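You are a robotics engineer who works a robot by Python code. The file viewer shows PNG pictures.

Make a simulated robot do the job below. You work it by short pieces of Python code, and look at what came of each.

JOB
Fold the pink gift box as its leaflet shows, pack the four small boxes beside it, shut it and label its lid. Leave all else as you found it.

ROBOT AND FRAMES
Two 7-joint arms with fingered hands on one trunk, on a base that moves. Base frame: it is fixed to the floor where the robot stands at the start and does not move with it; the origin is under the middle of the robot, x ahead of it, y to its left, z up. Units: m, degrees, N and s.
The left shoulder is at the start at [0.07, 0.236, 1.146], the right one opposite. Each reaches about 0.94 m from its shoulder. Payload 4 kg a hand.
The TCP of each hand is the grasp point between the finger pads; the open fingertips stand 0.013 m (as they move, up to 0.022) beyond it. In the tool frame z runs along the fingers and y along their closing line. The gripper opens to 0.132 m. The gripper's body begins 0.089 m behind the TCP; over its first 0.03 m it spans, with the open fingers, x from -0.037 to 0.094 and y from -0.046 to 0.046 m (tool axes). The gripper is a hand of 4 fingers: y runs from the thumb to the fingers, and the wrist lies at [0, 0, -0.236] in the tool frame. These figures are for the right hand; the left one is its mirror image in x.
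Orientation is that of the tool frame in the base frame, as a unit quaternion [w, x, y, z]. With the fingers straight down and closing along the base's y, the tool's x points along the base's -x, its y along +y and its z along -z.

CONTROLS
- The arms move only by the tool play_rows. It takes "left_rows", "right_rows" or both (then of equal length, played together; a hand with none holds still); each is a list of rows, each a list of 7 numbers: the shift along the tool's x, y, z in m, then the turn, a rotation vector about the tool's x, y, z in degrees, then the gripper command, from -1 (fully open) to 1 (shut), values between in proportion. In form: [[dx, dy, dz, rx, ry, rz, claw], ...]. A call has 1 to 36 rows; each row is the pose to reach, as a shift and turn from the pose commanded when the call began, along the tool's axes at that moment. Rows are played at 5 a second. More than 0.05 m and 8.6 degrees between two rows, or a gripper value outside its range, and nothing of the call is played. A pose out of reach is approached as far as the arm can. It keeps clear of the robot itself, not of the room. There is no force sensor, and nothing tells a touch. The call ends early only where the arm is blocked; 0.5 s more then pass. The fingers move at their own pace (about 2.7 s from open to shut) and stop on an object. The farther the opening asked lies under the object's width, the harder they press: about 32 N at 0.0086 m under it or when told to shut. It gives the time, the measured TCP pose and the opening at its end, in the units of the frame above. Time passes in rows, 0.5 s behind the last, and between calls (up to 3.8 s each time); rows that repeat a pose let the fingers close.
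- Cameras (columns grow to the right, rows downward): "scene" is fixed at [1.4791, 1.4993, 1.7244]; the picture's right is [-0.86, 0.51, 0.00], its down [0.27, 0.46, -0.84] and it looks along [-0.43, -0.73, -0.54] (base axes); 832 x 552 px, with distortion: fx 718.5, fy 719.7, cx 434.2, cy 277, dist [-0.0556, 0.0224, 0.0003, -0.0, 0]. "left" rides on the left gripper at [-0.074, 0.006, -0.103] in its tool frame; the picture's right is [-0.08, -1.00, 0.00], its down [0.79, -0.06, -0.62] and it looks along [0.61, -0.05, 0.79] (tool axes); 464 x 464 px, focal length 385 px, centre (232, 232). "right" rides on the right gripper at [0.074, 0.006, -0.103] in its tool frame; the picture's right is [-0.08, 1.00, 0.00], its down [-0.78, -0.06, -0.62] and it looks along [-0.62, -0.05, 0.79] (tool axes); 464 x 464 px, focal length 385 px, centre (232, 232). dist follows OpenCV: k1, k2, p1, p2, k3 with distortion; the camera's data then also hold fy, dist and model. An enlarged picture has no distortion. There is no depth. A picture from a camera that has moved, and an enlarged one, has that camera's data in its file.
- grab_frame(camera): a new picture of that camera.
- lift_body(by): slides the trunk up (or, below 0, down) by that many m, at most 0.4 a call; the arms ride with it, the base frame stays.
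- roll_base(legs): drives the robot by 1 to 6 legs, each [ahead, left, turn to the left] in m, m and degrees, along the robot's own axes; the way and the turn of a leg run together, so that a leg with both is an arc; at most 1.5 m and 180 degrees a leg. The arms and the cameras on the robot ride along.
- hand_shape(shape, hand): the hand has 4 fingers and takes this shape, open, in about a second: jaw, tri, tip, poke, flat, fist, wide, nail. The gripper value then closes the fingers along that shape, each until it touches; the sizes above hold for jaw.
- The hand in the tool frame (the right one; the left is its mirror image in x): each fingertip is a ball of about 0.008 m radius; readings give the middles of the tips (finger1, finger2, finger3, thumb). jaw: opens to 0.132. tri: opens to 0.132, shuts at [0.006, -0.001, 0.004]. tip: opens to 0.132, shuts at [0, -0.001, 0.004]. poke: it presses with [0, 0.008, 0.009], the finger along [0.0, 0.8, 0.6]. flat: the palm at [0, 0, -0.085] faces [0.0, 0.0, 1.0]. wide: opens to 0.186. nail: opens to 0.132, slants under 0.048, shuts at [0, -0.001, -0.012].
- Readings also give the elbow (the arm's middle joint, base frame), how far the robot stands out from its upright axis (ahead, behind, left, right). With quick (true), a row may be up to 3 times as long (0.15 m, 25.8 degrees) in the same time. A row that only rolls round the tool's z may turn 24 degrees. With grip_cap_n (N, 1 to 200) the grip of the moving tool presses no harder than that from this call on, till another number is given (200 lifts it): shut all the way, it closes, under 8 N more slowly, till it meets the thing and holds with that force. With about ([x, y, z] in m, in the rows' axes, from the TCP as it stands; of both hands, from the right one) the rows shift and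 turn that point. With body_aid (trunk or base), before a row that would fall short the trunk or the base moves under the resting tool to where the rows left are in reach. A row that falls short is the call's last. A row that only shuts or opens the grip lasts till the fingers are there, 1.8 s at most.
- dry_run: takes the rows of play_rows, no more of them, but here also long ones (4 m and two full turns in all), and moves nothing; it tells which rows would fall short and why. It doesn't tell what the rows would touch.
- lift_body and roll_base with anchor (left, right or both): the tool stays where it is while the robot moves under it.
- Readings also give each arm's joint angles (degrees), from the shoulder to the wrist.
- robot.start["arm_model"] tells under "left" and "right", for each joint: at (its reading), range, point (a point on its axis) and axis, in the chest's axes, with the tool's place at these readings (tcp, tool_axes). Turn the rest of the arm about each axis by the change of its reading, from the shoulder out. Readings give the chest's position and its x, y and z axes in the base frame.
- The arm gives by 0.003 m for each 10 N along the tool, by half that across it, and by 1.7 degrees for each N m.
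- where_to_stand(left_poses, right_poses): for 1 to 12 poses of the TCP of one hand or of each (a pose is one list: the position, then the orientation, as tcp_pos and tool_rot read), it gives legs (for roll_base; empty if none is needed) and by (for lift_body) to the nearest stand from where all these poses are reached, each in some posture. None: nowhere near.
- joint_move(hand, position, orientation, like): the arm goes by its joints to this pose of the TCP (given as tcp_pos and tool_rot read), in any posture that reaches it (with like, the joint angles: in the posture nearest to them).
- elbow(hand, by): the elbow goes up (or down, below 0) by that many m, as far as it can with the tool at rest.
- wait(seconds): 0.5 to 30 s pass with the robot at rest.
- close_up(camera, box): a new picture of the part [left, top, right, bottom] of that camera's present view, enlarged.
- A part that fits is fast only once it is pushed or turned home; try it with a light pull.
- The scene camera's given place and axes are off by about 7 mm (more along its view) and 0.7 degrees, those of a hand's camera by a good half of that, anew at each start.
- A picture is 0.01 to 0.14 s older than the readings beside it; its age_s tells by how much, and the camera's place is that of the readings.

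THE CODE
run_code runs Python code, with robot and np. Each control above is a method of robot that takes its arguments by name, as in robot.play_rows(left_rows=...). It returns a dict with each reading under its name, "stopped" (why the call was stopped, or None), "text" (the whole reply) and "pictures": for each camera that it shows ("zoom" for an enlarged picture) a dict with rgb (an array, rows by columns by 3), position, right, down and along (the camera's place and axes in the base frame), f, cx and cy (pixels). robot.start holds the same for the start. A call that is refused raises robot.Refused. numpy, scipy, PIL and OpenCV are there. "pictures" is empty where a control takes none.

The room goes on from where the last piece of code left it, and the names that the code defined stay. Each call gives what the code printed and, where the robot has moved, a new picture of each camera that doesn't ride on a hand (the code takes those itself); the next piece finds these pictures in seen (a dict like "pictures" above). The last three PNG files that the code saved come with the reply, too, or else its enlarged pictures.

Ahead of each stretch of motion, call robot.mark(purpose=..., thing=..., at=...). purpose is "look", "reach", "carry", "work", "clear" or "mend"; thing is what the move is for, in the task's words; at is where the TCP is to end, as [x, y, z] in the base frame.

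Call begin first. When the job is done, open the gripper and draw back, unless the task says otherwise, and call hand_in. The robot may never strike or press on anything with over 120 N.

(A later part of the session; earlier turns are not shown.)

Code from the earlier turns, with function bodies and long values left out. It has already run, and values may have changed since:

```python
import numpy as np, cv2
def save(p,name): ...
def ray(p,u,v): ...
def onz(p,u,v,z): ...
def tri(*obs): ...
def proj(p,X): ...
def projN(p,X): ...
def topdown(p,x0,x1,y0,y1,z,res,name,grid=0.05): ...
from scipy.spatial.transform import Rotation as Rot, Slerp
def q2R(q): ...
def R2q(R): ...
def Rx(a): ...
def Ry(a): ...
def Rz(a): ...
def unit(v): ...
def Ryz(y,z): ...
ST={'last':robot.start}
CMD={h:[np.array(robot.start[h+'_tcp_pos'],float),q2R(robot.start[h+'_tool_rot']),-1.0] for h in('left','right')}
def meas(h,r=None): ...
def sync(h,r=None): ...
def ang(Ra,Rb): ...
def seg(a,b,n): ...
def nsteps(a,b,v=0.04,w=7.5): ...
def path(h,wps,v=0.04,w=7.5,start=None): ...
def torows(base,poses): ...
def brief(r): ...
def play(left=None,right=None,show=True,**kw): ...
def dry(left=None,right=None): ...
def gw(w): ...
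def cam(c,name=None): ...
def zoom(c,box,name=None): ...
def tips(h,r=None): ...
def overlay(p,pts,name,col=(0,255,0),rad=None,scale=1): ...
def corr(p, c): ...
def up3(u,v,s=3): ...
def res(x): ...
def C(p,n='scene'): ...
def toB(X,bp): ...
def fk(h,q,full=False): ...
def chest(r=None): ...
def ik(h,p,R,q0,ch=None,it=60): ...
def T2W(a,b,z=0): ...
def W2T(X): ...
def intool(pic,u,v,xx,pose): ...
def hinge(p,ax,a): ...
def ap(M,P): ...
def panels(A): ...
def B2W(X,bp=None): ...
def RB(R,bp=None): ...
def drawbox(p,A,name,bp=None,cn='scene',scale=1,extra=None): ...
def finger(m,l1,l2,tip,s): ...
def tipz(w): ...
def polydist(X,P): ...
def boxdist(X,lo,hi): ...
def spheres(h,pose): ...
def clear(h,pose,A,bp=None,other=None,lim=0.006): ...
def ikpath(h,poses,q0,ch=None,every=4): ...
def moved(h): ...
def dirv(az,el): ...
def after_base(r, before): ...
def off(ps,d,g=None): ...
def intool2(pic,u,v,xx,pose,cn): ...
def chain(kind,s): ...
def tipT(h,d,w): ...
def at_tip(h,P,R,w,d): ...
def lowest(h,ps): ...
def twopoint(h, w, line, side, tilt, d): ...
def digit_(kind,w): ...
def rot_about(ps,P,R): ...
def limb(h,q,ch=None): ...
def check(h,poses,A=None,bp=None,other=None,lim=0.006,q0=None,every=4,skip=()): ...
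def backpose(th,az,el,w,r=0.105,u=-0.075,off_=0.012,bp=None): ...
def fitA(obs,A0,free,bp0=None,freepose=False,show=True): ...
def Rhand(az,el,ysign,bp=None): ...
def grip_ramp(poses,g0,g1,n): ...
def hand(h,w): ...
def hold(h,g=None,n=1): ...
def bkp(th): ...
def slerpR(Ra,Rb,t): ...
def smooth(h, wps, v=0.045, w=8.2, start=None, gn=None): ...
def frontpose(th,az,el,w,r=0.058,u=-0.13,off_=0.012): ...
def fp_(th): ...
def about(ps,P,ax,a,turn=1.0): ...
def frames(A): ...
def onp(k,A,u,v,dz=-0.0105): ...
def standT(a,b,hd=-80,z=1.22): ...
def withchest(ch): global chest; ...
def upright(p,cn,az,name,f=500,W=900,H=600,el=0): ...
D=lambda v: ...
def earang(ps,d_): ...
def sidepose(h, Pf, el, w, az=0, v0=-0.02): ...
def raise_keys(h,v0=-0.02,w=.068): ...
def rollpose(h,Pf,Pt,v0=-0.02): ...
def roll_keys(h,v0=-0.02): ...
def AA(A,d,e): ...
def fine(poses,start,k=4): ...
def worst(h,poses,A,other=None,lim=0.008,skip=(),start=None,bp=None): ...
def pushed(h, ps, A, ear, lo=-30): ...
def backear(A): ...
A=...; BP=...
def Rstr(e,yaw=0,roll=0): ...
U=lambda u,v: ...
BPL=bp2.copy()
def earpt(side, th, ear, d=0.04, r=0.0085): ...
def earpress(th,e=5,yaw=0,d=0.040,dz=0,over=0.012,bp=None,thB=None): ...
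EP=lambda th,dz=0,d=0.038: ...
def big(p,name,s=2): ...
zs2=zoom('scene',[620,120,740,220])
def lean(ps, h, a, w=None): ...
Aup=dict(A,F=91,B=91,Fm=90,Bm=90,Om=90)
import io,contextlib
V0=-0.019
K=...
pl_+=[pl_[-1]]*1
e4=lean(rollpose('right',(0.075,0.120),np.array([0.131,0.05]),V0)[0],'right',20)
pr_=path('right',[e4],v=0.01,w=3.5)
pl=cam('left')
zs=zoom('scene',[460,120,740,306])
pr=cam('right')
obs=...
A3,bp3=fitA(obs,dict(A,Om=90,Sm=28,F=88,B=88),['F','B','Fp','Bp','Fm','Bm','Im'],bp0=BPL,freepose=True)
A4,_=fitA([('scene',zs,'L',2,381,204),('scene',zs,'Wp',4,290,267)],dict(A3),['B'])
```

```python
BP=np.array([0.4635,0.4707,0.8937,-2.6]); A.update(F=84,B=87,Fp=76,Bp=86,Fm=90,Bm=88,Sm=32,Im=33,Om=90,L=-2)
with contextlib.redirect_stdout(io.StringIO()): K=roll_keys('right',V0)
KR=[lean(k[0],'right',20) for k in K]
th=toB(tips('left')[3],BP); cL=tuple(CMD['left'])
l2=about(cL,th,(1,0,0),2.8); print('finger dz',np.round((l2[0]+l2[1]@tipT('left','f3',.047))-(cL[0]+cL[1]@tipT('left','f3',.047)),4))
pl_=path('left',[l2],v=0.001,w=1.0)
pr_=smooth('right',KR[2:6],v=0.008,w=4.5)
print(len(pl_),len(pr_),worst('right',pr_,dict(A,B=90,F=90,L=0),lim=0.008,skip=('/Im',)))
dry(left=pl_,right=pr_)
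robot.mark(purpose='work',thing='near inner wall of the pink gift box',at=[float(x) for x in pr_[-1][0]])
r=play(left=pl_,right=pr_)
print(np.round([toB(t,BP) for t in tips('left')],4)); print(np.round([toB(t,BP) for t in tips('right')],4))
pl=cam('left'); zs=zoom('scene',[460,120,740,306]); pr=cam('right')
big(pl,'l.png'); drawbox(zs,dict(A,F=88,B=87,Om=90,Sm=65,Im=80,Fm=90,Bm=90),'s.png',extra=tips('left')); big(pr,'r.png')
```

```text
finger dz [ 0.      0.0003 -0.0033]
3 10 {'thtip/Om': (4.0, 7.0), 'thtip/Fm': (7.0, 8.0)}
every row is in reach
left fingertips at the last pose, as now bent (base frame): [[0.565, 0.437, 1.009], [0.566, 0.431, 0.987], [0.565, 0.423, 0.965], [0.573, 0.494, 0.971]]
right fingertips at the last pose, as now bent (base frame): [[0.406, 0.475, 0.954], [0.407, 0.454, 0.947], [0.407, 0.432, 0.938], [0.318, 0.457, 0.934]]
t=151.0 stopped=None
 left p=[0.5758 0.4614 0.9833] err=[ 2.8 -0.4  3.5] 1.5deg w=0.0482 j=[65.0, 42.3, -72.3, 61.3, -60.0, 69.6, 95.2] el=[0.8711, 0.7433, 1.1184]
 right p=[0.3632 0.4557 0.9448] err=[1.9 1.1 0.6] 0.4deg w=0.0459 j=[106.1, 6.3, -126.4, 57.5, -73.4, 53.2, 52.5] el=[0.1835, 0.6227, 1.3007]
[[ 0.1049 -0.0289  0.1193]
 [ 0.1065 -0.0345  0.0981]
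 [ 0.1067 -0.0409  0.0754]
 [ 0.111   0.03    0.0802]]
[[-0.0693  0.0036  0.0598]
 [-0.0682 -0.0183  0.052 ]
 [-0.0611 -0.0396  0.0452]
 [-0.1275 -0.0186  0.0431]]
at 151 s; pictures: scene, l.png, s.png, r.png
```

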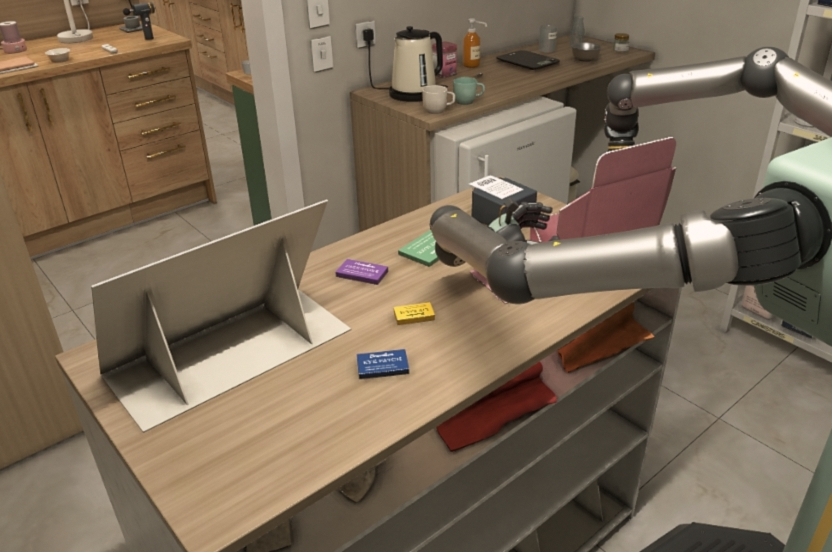

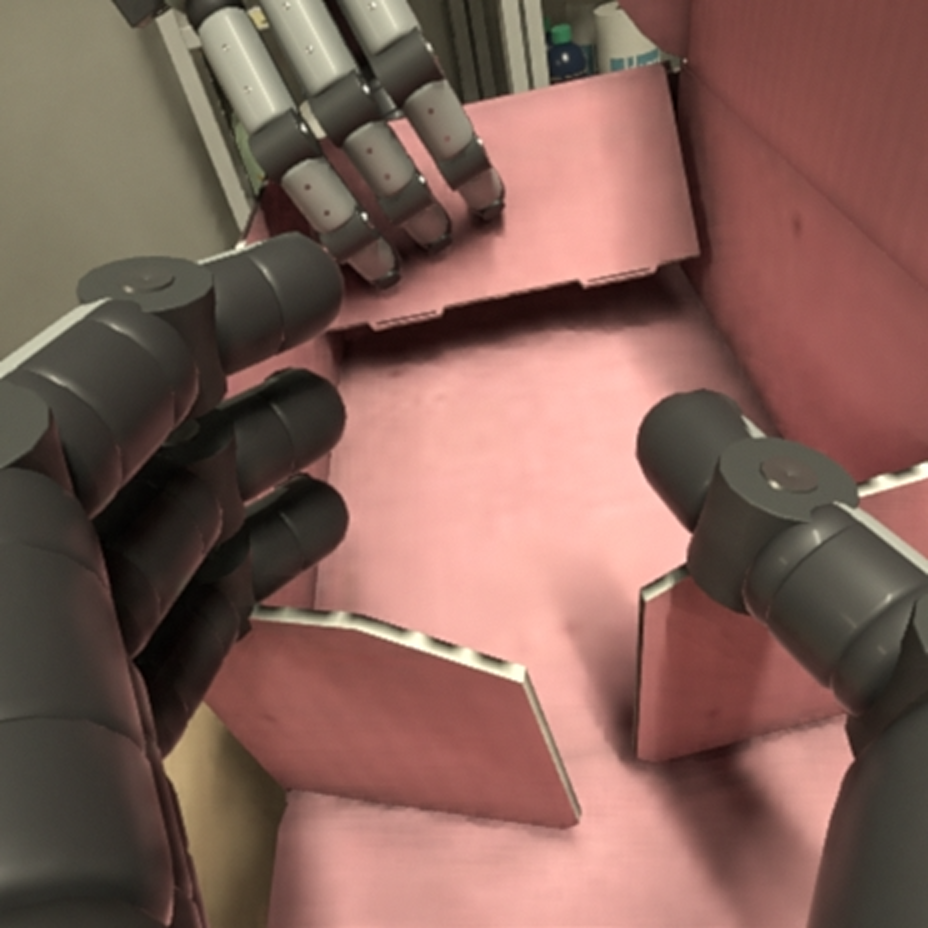

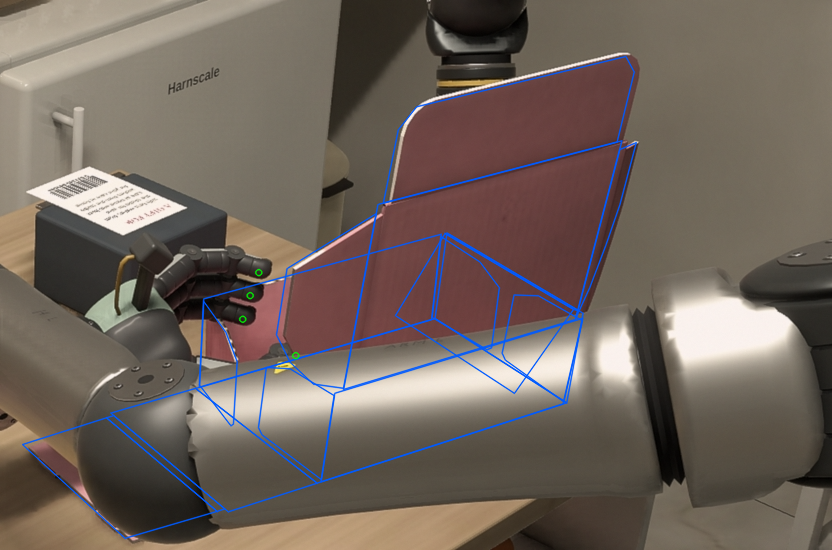

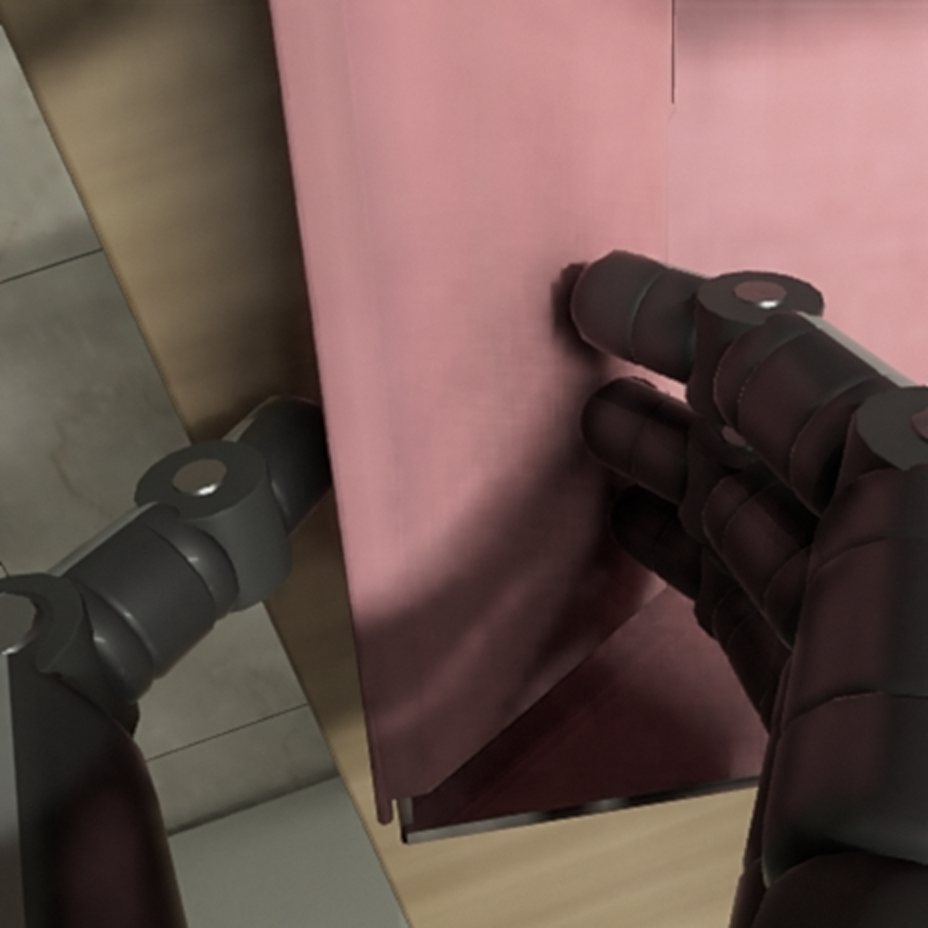

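```python
k7=lean(rollpose('right',(0.095,0.037),np.array([0.129,0.036]),V0)[0],'right',20)
k8=lean(rollpose('right',(0.1045,0.034),np.array([0.127,0.034]),V0)[0],'right',20)
pr_=smooth('right',[KR[6],k7,k8],v=0.0035,w=2); pr_+=[pr_[-1]]*2
print(len(pr_),[round((1-p[2])*.066,3) for p in pr_],worst('right',pr_,dict(A,B=90,F=90,L=0),lim=0.008,skip=('/Im',)))
dry(right=pr_)
robot.mark(purpose='work',thing='near inner wall of the pink gift box',at=[float(x) for x in pr_[-1][0]])
r=play(right=pr_); print(r['text'][:1500])
print(np.round([toB(t,BP) for t in tips('right')],4))
pl=cam('left'); pr=cam('right'); z3=zoom('left',[130,0,370,200]); big(z3,'l3.png')
big(pl,'l.png'); big(pr,'r.png')
```

```text
8 [0.038, 0.034, 0.03, 0.022, 0.013, 0.005, 0.005, 0.005] {'thtip/Fm': (4.0, 4.8), 'thtip/Om': (1.0, 4.5), 'f3/F': (8.0, 4.2), 'f2tip/Fm': (3.0, 5.0), 'f3tip/Fm': (3.0, 5.0), 'f1tip/Fm': (5.0, 5.0), 'f1tip/Bm': (5.0, 5.0), 'f1tip/Om': (6.0, 5.0), 'f2tip/Om': (6.0, 5.0), 'f3tip/Om': (6.0, 5.0)}
every row is in reach
right fingertips at the last pose, as now bent (base frame): [[0.377, 0.477, 0.936], [0.378, 0.455, 0.928], [0.383, 0.433, 0.92], [0.319, 0.457, 0.93]]
t=153.4 stopped=None
 left p=[0.5758 0.4618 0.9831] err=[ 2.8 -0.   3.3] 1.4deg w=0.0490 j=[65.0, 42.4, -72.1, 61.4, -60.0, 69.5, 95.3] el=[0.8772, 0.7418, 1.1193]
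 right p=[0.35   0.4544 0.9345] err=[ 2.3 -0.8  2.1] 0.2deg w=0.0217 j=[106.9, -2.1, -137.5, 52.8, -74.3, 58.7, 52.4] el=[0.2317, 0.6298, 1.3048]
time_s: 153.4
left_tcp_pos: [0.5758, 0.4618, 0.9831]
left_tool_rot: [0.061, 0.714, -0.127, -0.686]
left_grip_width: 0.049
left_shape: jaw
left_fingertips: [[-0.0224, 0.032, 0.0051], [-0.0004, 0.0318, 0.0043], [0.0232, 0.0319, 0.005], [0.0004, -0.0339, 0.0031]]
left_joint angles: [65.0, 42.4, -72.1, 61.4, -60.0, 69.5, 95.3]
left_elbow: [0.8772, 0.7418, 1.1193]
right_tcp_pos: [0.35, 0.4544, 0.9345]
right_tool_rot: [-0.119, 0.711, 0.681, 0.127]
right_grip_width: 0.0217
right_shape: jaw
right_fingertips: [[0.0227, 0.0173, 0.0033], [0.0002, 0.0192, 0.0049], [-0.0229, 0.0225, 0.0052], [-0.0006, -0.0153, 0.0017]]
right_joint angles: [106.9, -2.1, -137.5, 52.8, -74.3, 58.7, 52.4]
right_elbow: [0.2317, 0.6298, 1.3048]
right joints allow a turn about the tool's z of: [120.0, -240.0]
trunk travel left (down, up): [-0.705, 0.235]
robot x, y, heading: [0.4162, 1.046, -87.3]
stands out: [0.733, 0.288, 0.524, 0.302]
chest position: [0.4163, 1.0431, 1.224]
chest axes: [[0.0455, -0.999, -0.003], [0.999, 0.0455, -0.0013], [0.0015, -0.003, 1.0]]
[[-0.0954  0.0011  0.0455]
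 [-0.0934 -0.0195  0.0363]
 [-0.0901 -0.0411  0.0281]
 [-0.1279 -0.0214  0.0389]]
at 153 s; pictures: scene, l3.png, l.png, r.png
```

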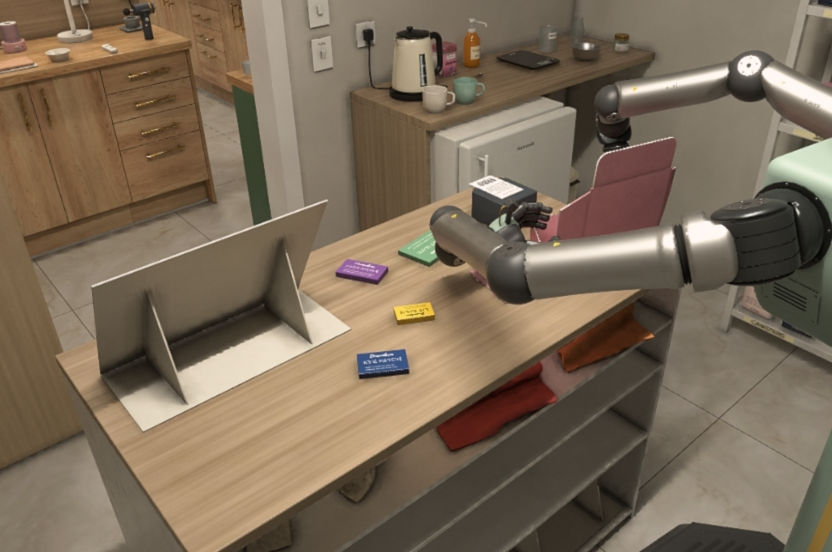

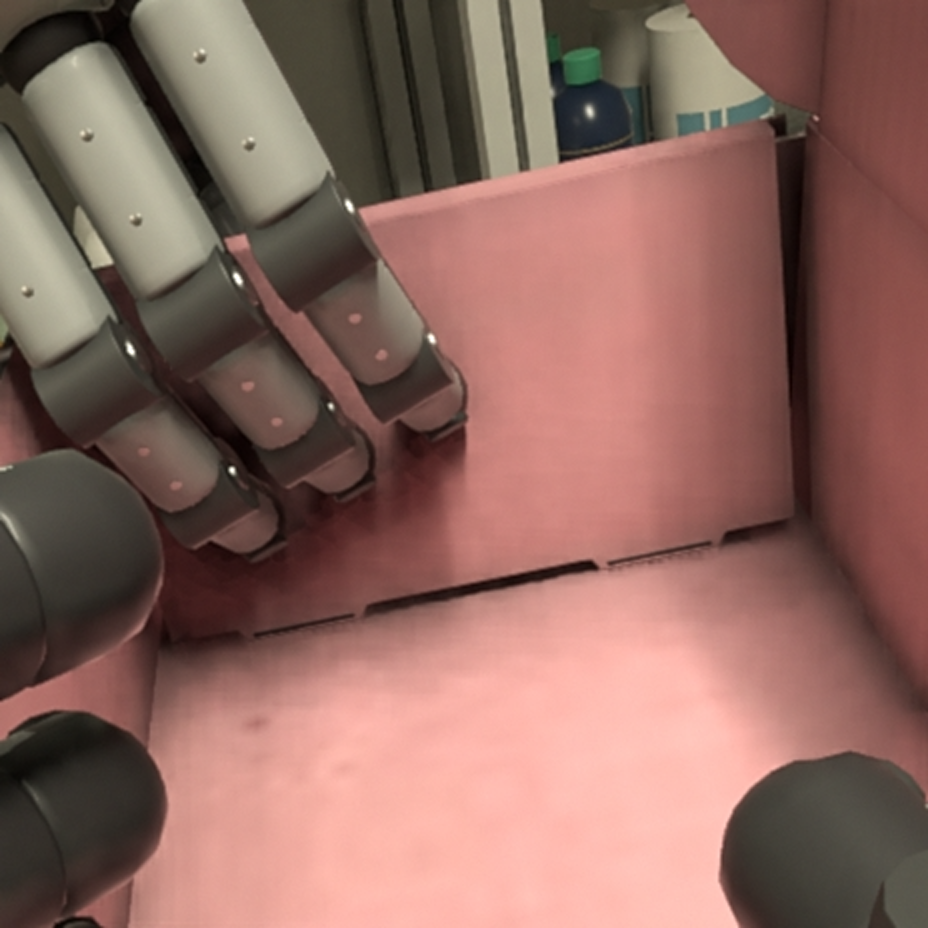

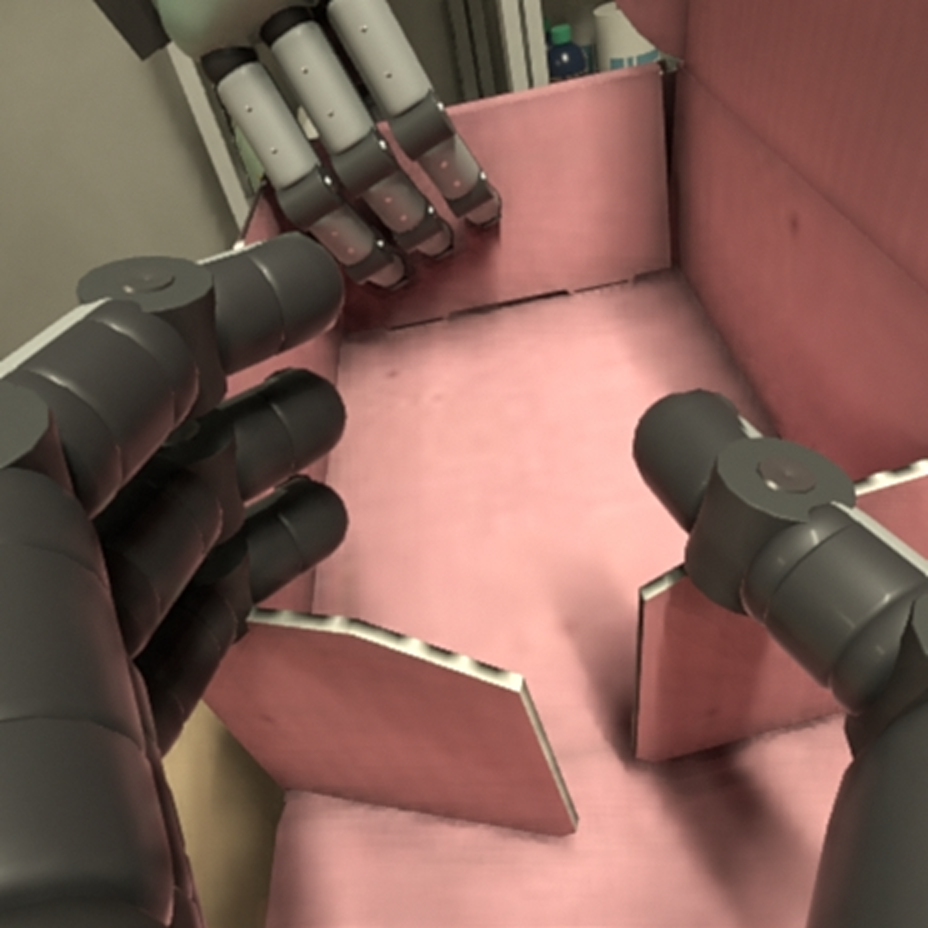

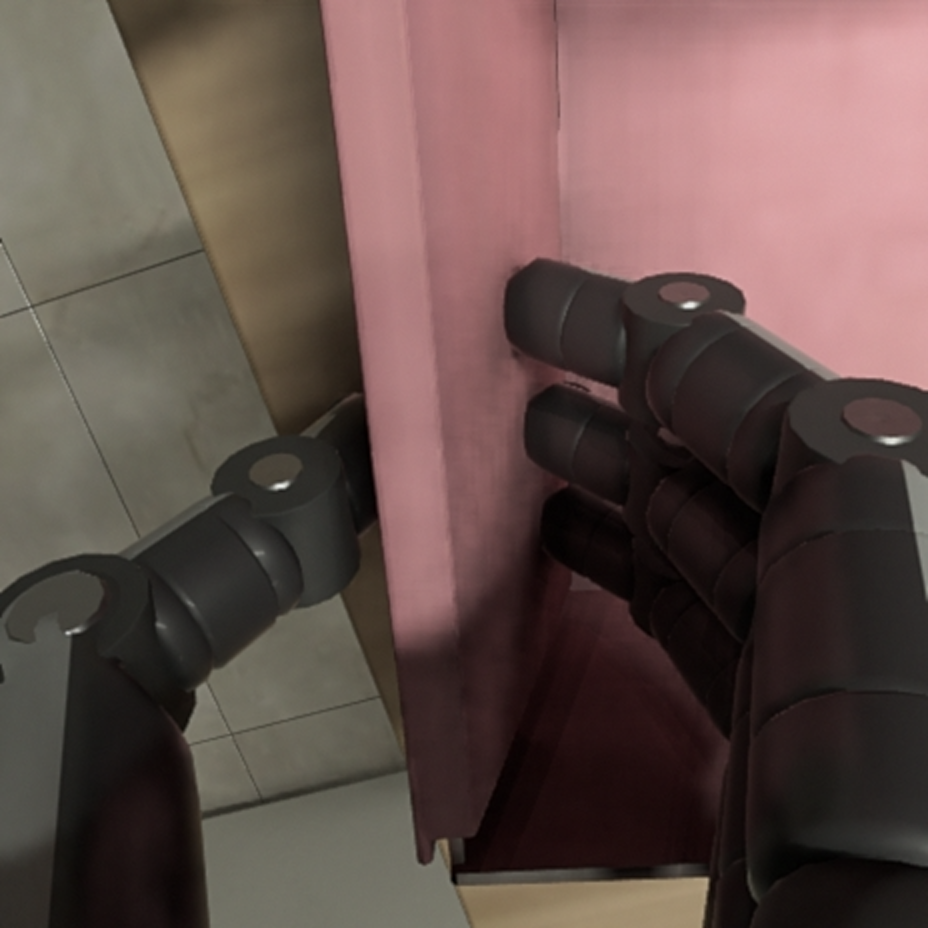

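```python
r=robot.dry_run(right_rows=[[0,0,0,0,0,0,CMD['right'][2]]]); print(r['text'])
pl=cam('left'); z3=zoom('left',[180,110,350,180]); big(z3,'l3.png')
obs=[('left',pl,'Im',2,*U(670,268)),('left',pl,'Im',3,*U(660,70))]
bpl=BP+np.array([.0065,.0043,0,-.1])
for S,I in((70,100),(70,110)):
    print(S,I,[np.round(proj(C(pl,'left'),B2W(panels(dict(A,Om=90,Sm=S,Im=I))['Im'][i],bpl))*2) for i in (1,2,3)])
print('floor corners',[np.round(proj(C(pl,'left'),B2W(p,bpl))*2) for p in((-.112,-.076,0),(-.112,.076,0),(-.10,.076,0))])
pr=cam('right'); z4=zoom('right',[150,330,300,460]); big(z4,'r3.png')
```

```text
every row is in reach
right fingertips at the last pose, as now bent (base frame): [[0.366, 0.477, 0.937], [0.367, 0.455, 0.928], [0.369, 0.434, 0.92], [0.333, 0.456, 0.931]]
70 100 [array([346., 314.]), array([668., 250.]), array([663.,  50.])]
70 110 [array([349., 301.]), array([661., 239.]), array([663.,  50.])]
floor corners [array([340., 312.]), array([674., 247.]), array([681., 259.])]
at 153 s; pictures: scene, l3.png, r3.png
```

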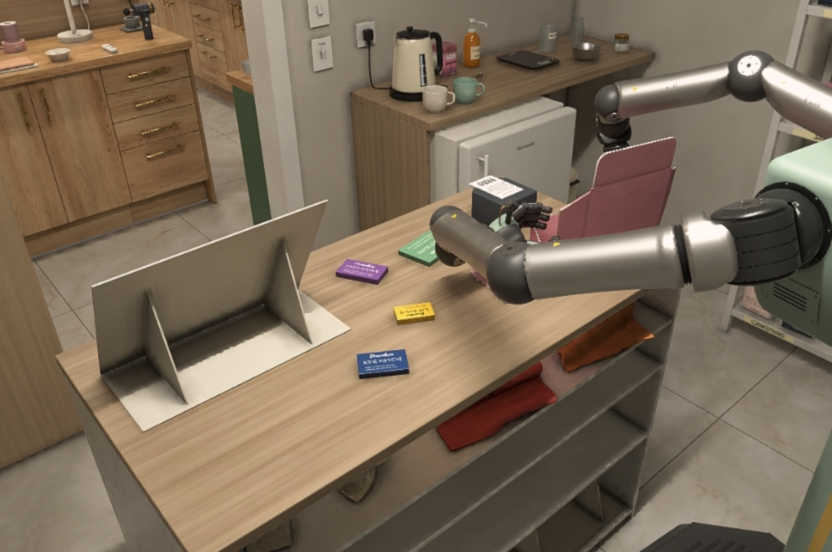

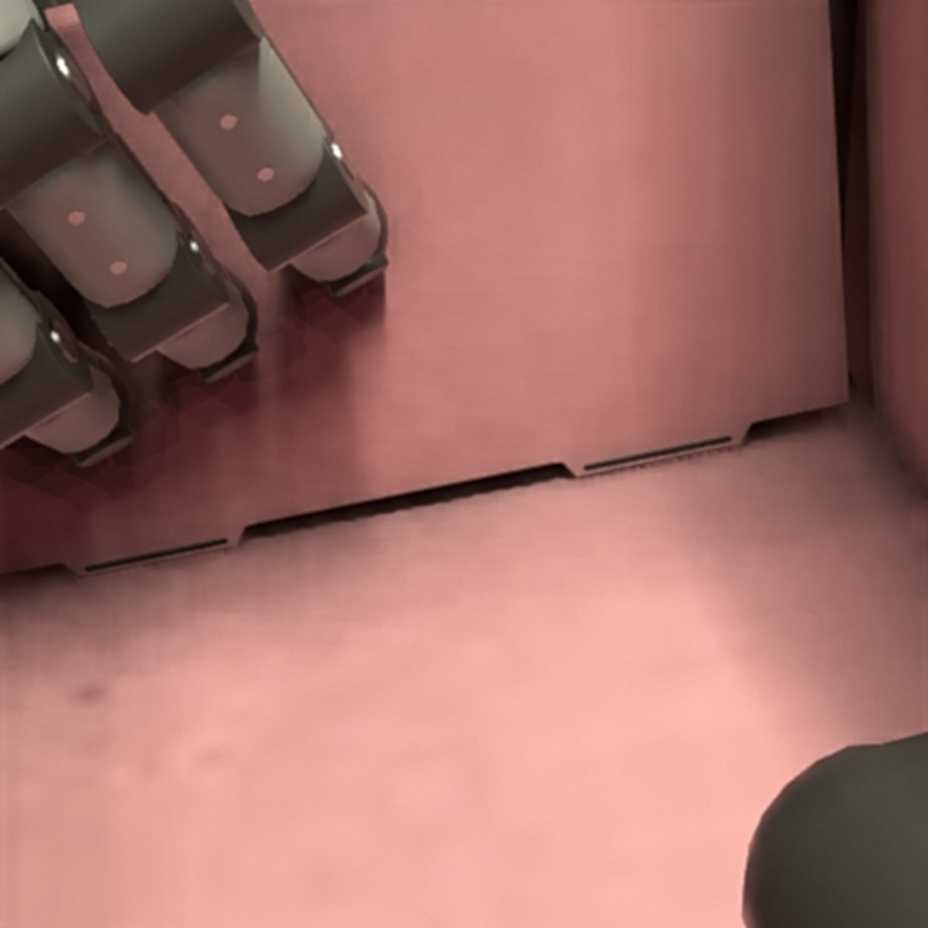

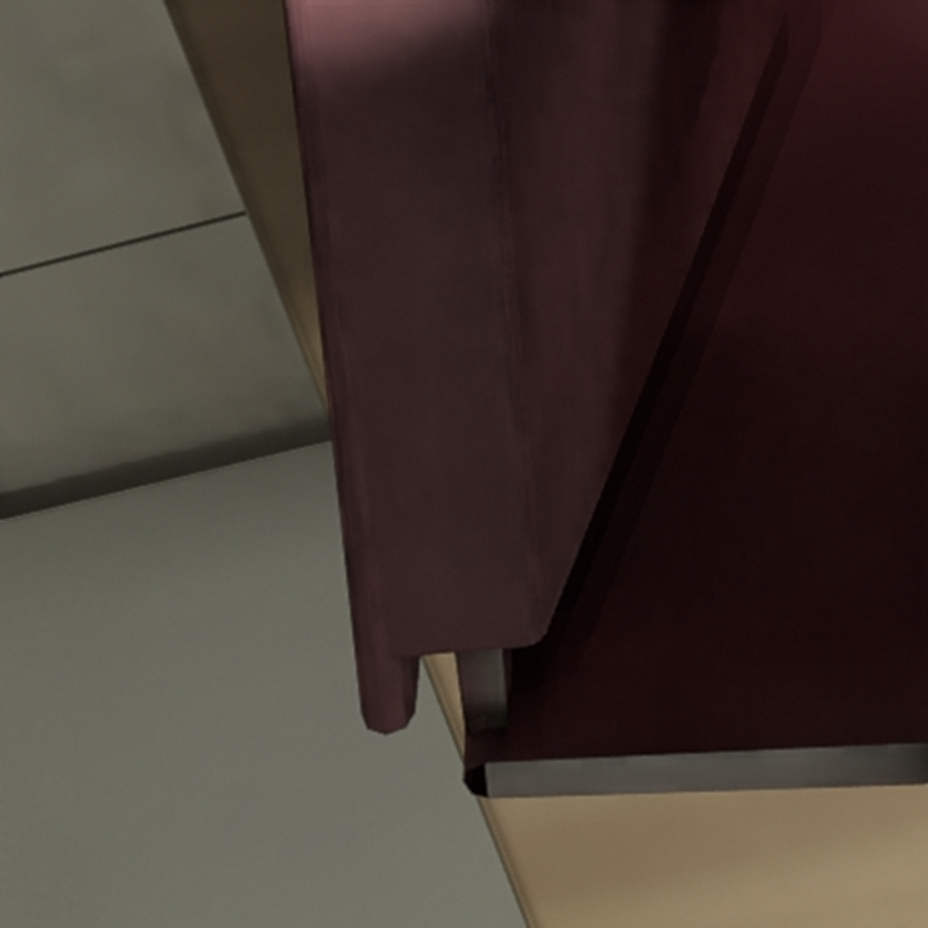

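```python
cR=tuple(CMD['right']); th=toB(tips('right')[3],BP)
pr_=[about(cR,th,(0,1,0),-a) for a in (2,4,6)]; pr_+=[pr_[-1]]*2
print('finger shift',np.round(toB(pr_[-1][0]+pr_[-1][1]@tipT('right','f',.018),BP)-toB(cR[0]+cR[1]@tipT('right','f',.018),BP),4),worst('right',pr_,dict(A,B=88,F=88,L=-2),lim=0.008,skip=('tip/',)))
robot.mark(purpose='work',thing='near inner wall of the pink gift box',at=[float(x) for x in pr_[-1][0]])
r=play(right=pr_); print(r['right_fingertips'])
print(np.round([toB(t,BP) for t in tips('right')],4))
pl=cam('left'); pr=cam('right'); z3=zoom('left',[150,20,370,200]); big(z3,'l3.png'); big(pr,'r.png')
```

```text
finger shift [ 0.0004 -0.      0.0032] {'f1/Im': (-10.0, 1.5), 'f2/Im': (-10.0, 0.8), 'f3/Im': (-10.0, -0.2)}
t=154.9 stopped=None
 left p=[0.5744 0.4617 0.9827] err=[ 1.4 -0.1  2.9] 1.4deg w=0.0485 j=[65.0, 42.4, -72.1, 61.5, -60.0, 69.5, 95.3] el=[0.8772, 0.7418, 1.1193]
 right p=[0.347  0.4541 0.9342] err=[-0.6 -1.1  0.4] 0.4deg w=0.0129 j=[106.5, 4.6, -131.0, 57.4, -72.2, 54.3, 53.4] el=[0.1924, 0.626, 1.305]
[[0.0223, 0.0125, 0.004], [-0.0005, 0.0117, 0.004], [-0.0228, 0.0111, 0.0031], [0.0005, -0.0106, 0.001]]
[[-0.1035  0.0004  0.0455]
 [-0.1036 -0.021   0.0378]
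 [-0.1036 -0.0423  0.031 ]
 [-0.1261 -0.021   0.0387]]
at 155 s; pictures: scene, l3.png, r.png
```

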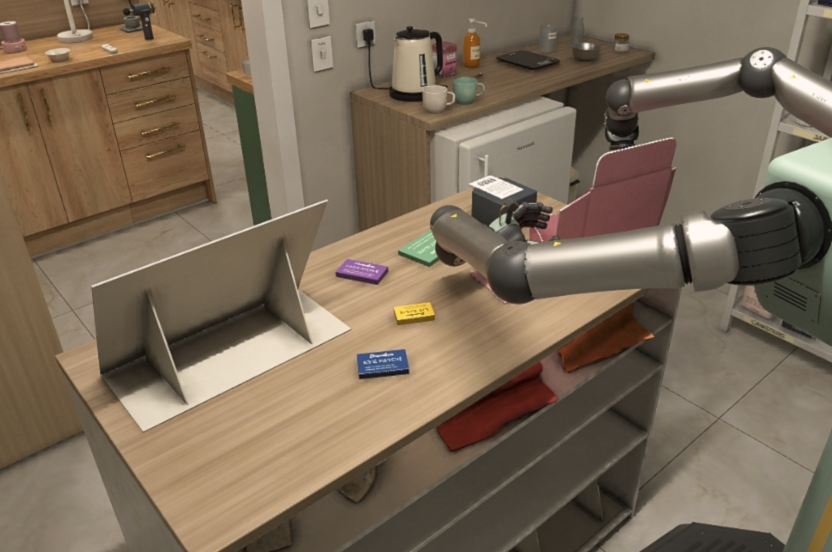

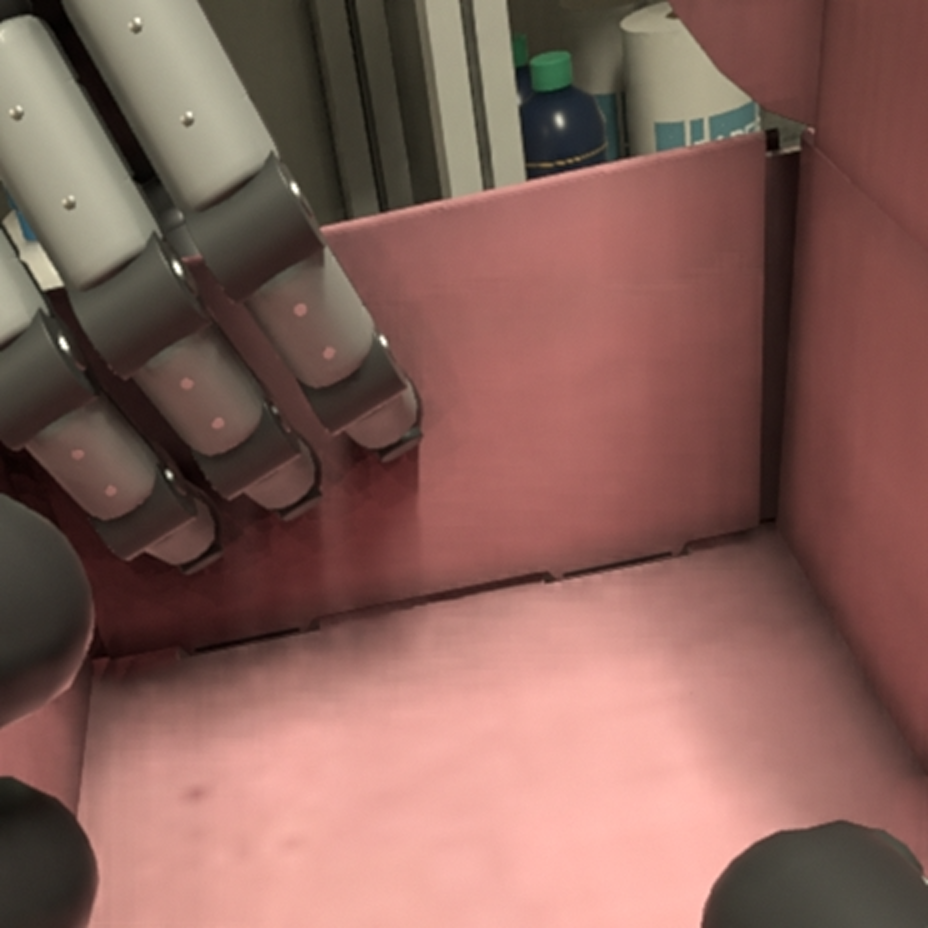

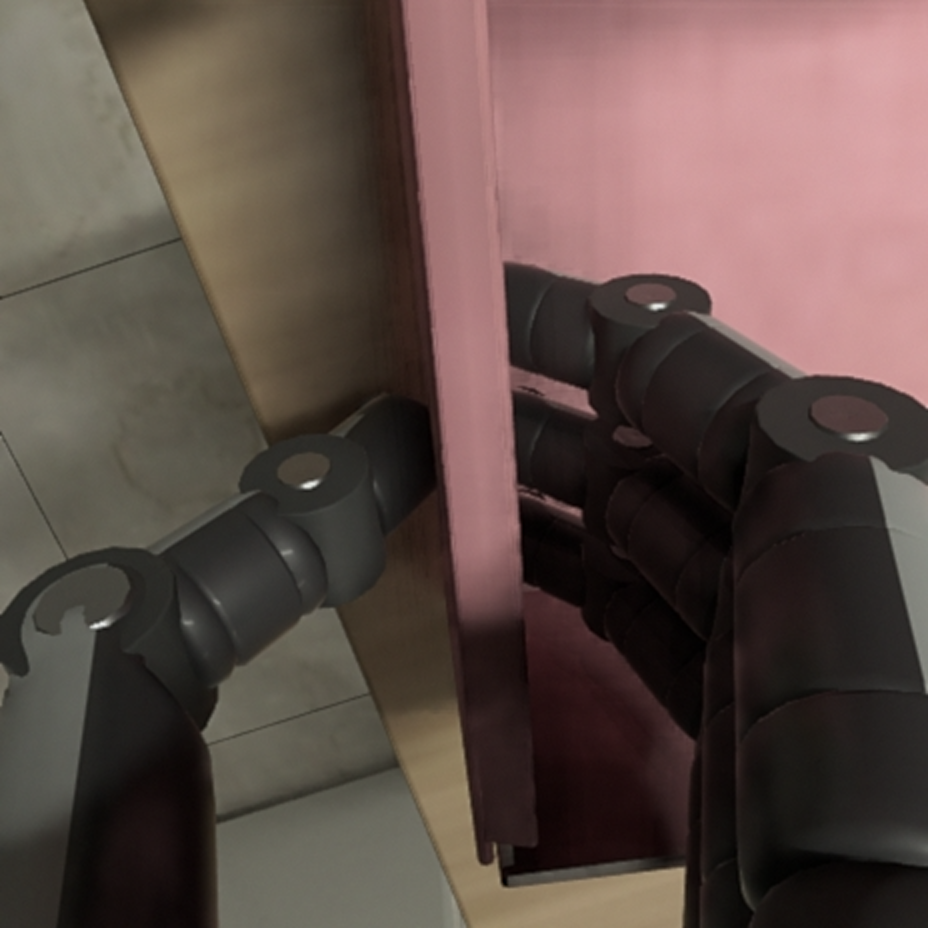

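```python
cR=tuple(CMD['right']); th=toB(tips('right')[3],BP)
pr_=[off(about(cR,th,(0,1,0),a),(0,0,dz)) for a,dz in ((2.5,-.001),(5,-.002),(7.5,-.003),(9,-.004))]; pr_+=[pr_[-1]]
dry(right=pr_)
robot.mark(purpose='work',thing='tabs of the near inner wall',at=[float(x) for x in pr_[-1][0]])
r=play(right=pr_); print(r['right_fingertips']); print([k for k in r if k not in ST.get('keys',[])][:40]); print(r['text'][-400:])
print(np.round([toB(t,BP) for t in tips('right')],4))
pl=cam('left'); pr=cam('right'); z3=zoom('left',[150,20,370,200]); big(z3,'l3.png'); big(pr,'r.png')
```

```text
every row is in reach
right fingertips at the last pose, as now bent (base frame): [[0.362, 0.477, 0.932], [0.359, 0.455, 0.924], [0.358, 0.434, 0.917], [0.338, 0.455, 0.928]]
t=156.1 stopped=None
 left p=[0.5742 0.4619 0.9829] err=[1.2 0.1 3.1] 1.3deg w=0.0478 j=[65.3, 42.2, -72.6, 61.0, -60.0, 69.8, 95.3] el=[0.8751, 0.7415, 1.1164]
 right p=[0.3494 0.4546 0.9336] err=[ 1.7 -0.6  5.6] 0.3deg w=0.0130 j=[107.6, -5.8, -143.2, 51.8, -71.9, 62.4, 55.0] el=[0.2526, 0.6317, 1.3031]
[[0.0227, 0.0106, 0.0026], [0.0002, 0.0118, 0.0028], [-0.0224, 0.0116, 0.0018], [0.0005, -0.0106, 0.001]]
['stopped', 'text', 'time_s', 'left_tcp_pos', 'left_tool_rot', 'left_grip_width', 'left_shape', 'left_fingertips', 'left_joint angles', 'left_elbow', 'right_tcp_pos', 'right_tool_rot', 'right_grip_width', 'right_shape', 'right_fingertips', 'right_joint angles', 'right_elbow', "right joints allow a turn about the tool's z of", 'trunk travel left (down, up)', 'robot x, y, heading', 'stands out', 'chest position', 'chest axes', 'pictures']
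8, -143.2, 51.8, -71.9, 62.4, 55.0]
right_elbow: [0.2526, 0.6317, 1.3031]
right joints allow a turn about the tool's z of: [130.0, -230.0]
trunk travel left (down, up): [-0.705, 0.235]
robot x, y, heading: [0.4161, 1.046, -87.3]
stands out: [0.733, 0.288, 0.522, 0.298]
chest position: [0.4161, 1.0433, 1.2249]
chest axes: [[0.0453, -0.999, -0.0014], [0.999, 0.0453, -0.0008], [0.0009, -0.0013, 1.0]]
[[-0.1023  0.0009  0.0446]
 [-0.1016 -0.0202  0.0367]
 [-0.1023 -0.0418  0.03  ]
 [-0.1239 -0.0204  0.0397]]
at 156 s; pictures: scene, l3.png, r.png
```

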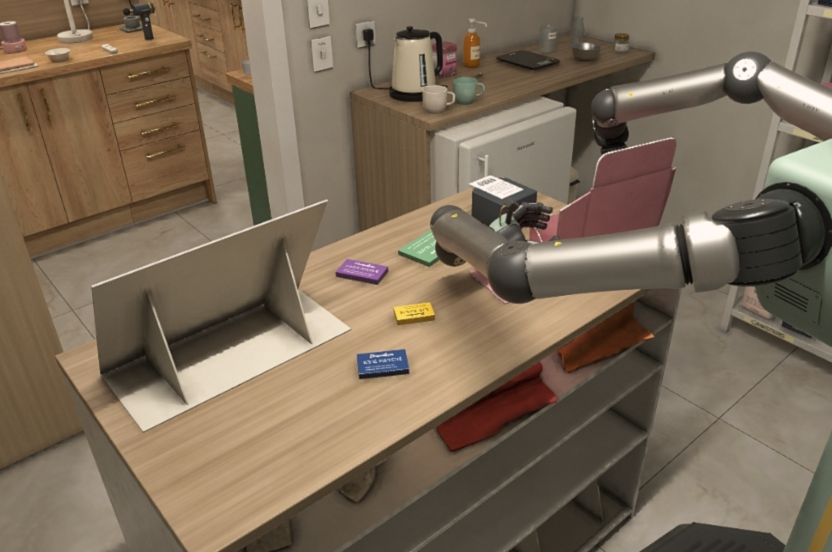

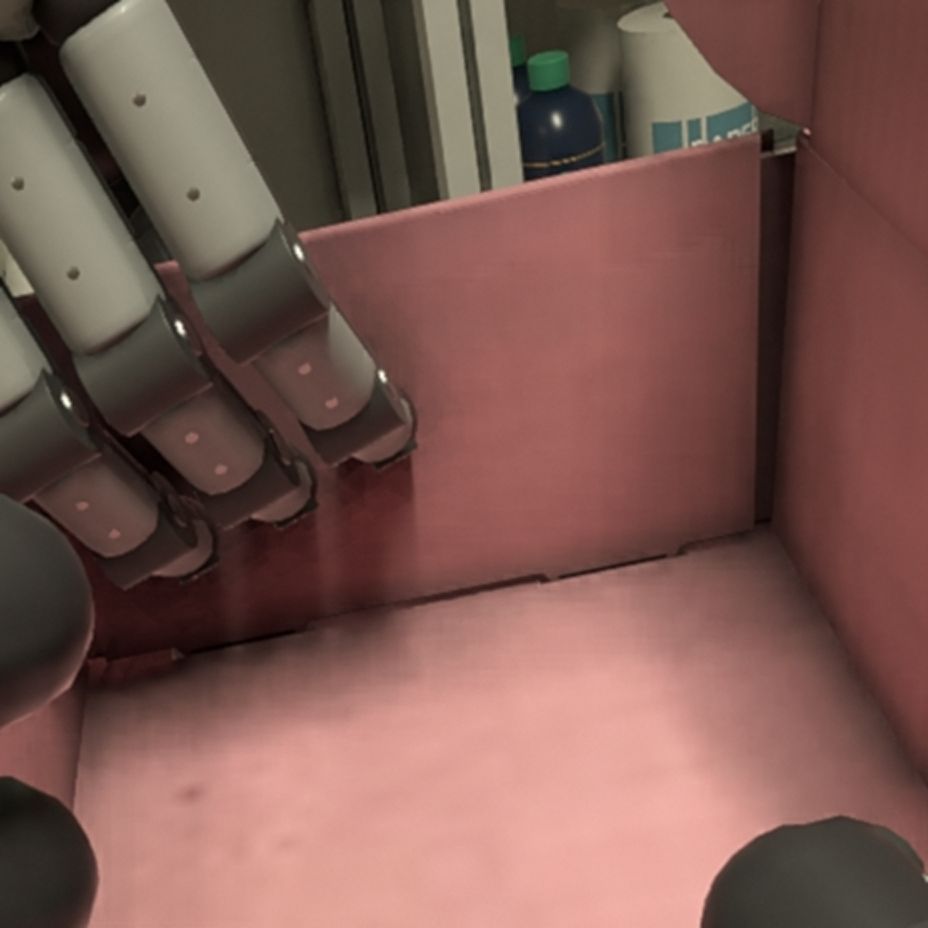

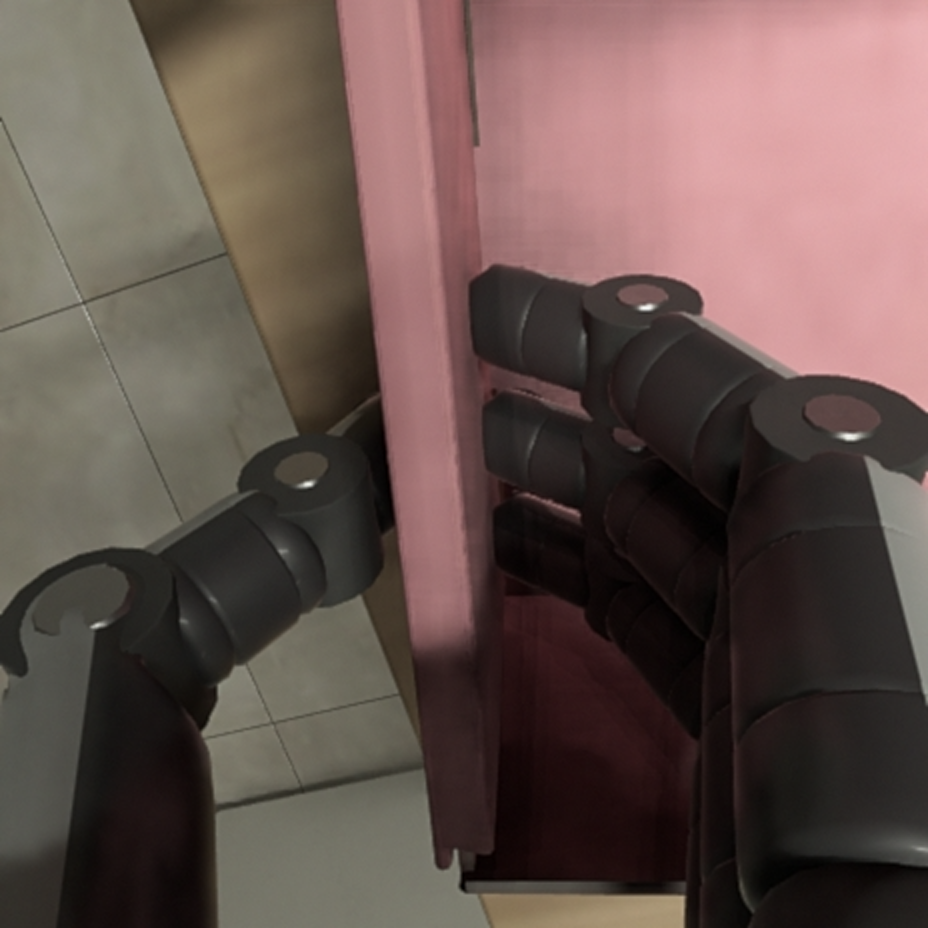

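```python
z3=zoom('left',[265,110,345,190]); big(z3,'l3.png'); z4=zoom('right',[190,0,290,100]); big(z4,'r3.png'); z5=zoom('right',[190,380,270,460]); big(z5,'r4.png')
```

```text
at 156 s; pictures: l3.png, r3.png, r4.png
```

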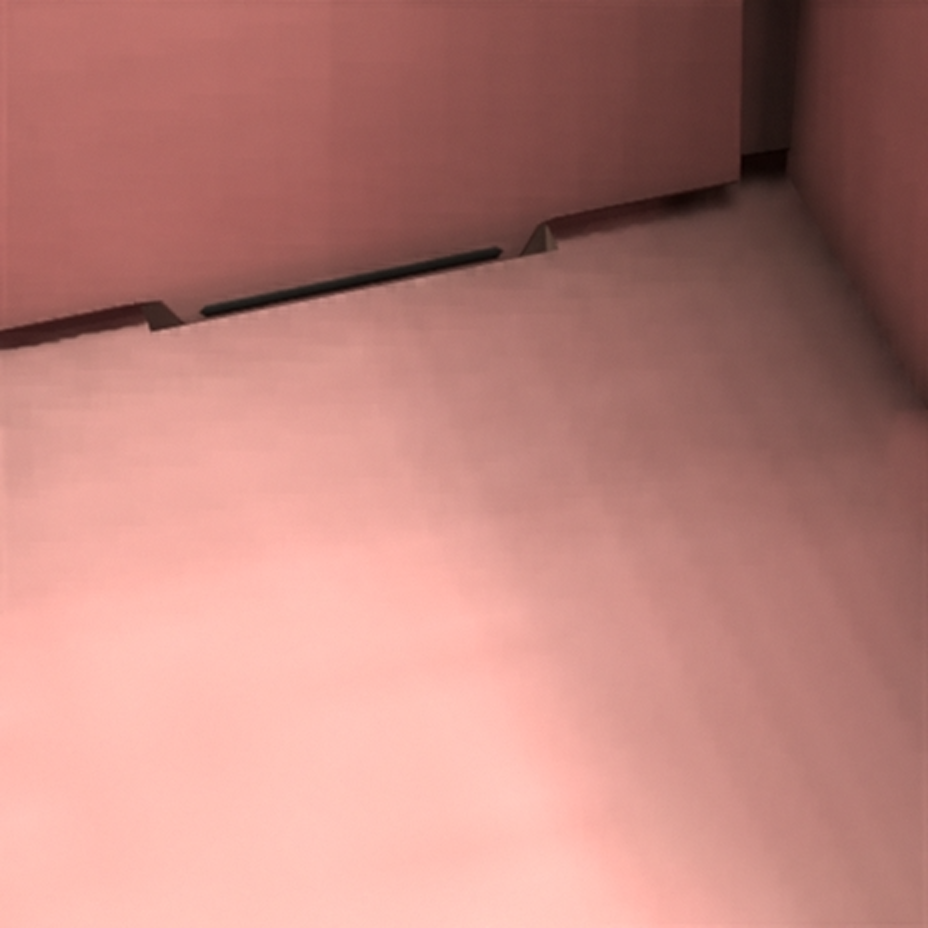

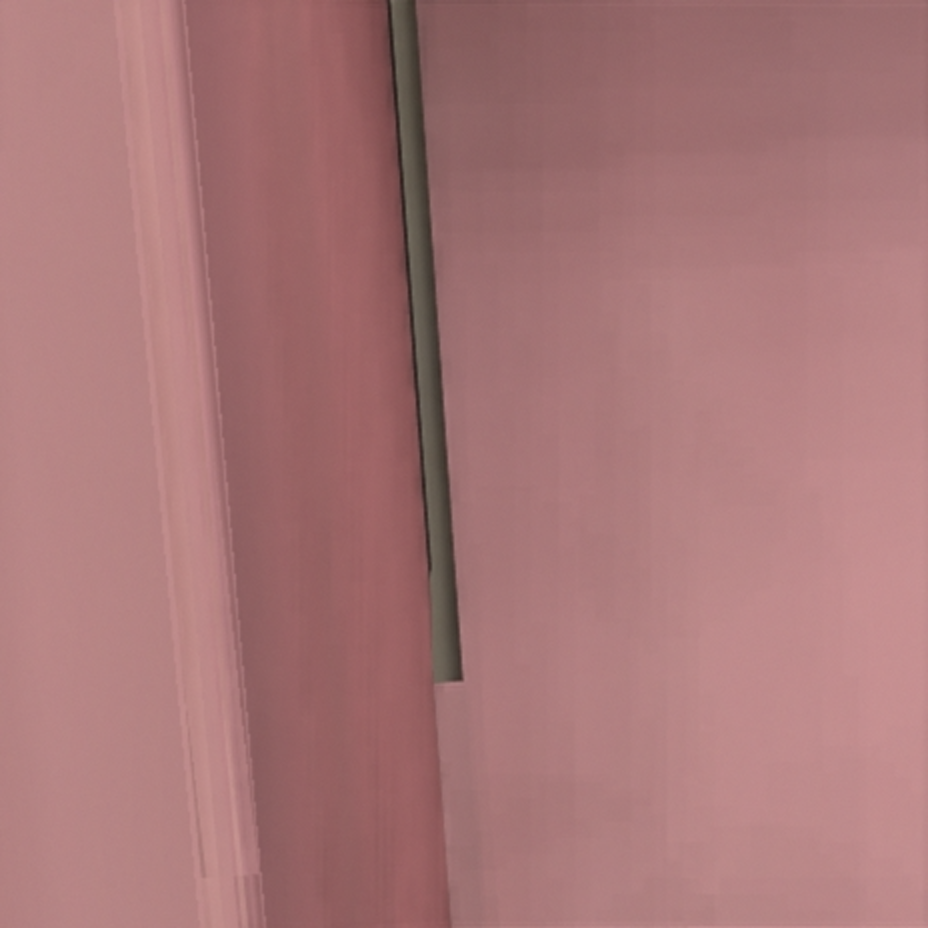

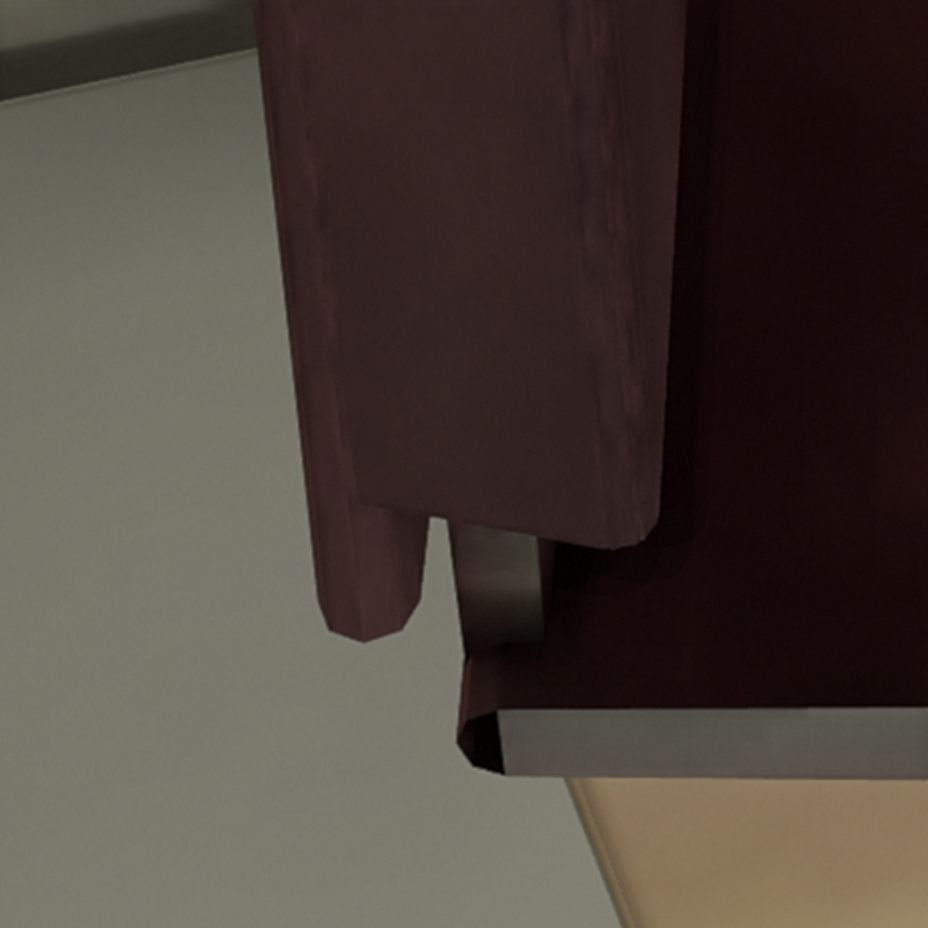

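```python
z3a=z3
cR=tuple(CMD['right'])
pr_=[off(cR,(0,0,dz)) for dz in (-.002,-.004,-.006)]; pr_+=[pr_[-1]]
robot.mark(purpose='work',thing='tabs of the near inner wall',at=[float(x) for x in pr_[-1][0]])
r=play(right=pr_); print(r['right_fingertips'])
print(np.round([toB(t,BP) for t in tips('right')],4))
z3=zoom('left',[265,110,345,190]); big(z3,'l3.png'); z5=zoom('right',[190,380,270,460]); big(z5,'r4.png');z6=zoom('left',[150,20,370,200]); big(z6,'l4.png')
```

```text
t=157.4 stopped=None
 left p=[0.5742 0.4622 0.983 ] err=[1.2 0.4 3.2] 1.3deg w=0.0479 j=[65.4, 42.1, -72.9, 60.8, -60.0, 70.0, 95.3] el=[0.8718, 0.7412, 1.1166]
 right p=[0.3484 0.4563 0.932 ] err=[ 0.7  1.1 10. ] 0.4deg w=0.0135 j=[107.3, -5.8, -143.3, 51.5, -71.8, 62.4, 55.0] el=[0.2502, 0.6346, 1.3026]
[[0.0227, 0.0106, 0.0026], [0.0002, 0.0118, 0.0028], [-0.0233, 0.0125, 0.0032], [0.0005, -0.0106, 0.001]]
[[-0.1033  0.0025  0.043 ]
 [-0.1027 -0.0186  0.0351]
 [-0.1026 -0.0405  0.0267]
 [-0.1249 -0.0187  0.0381]]
at 157 s; pictures: scene, l3.png, r4.png, l4.png
```

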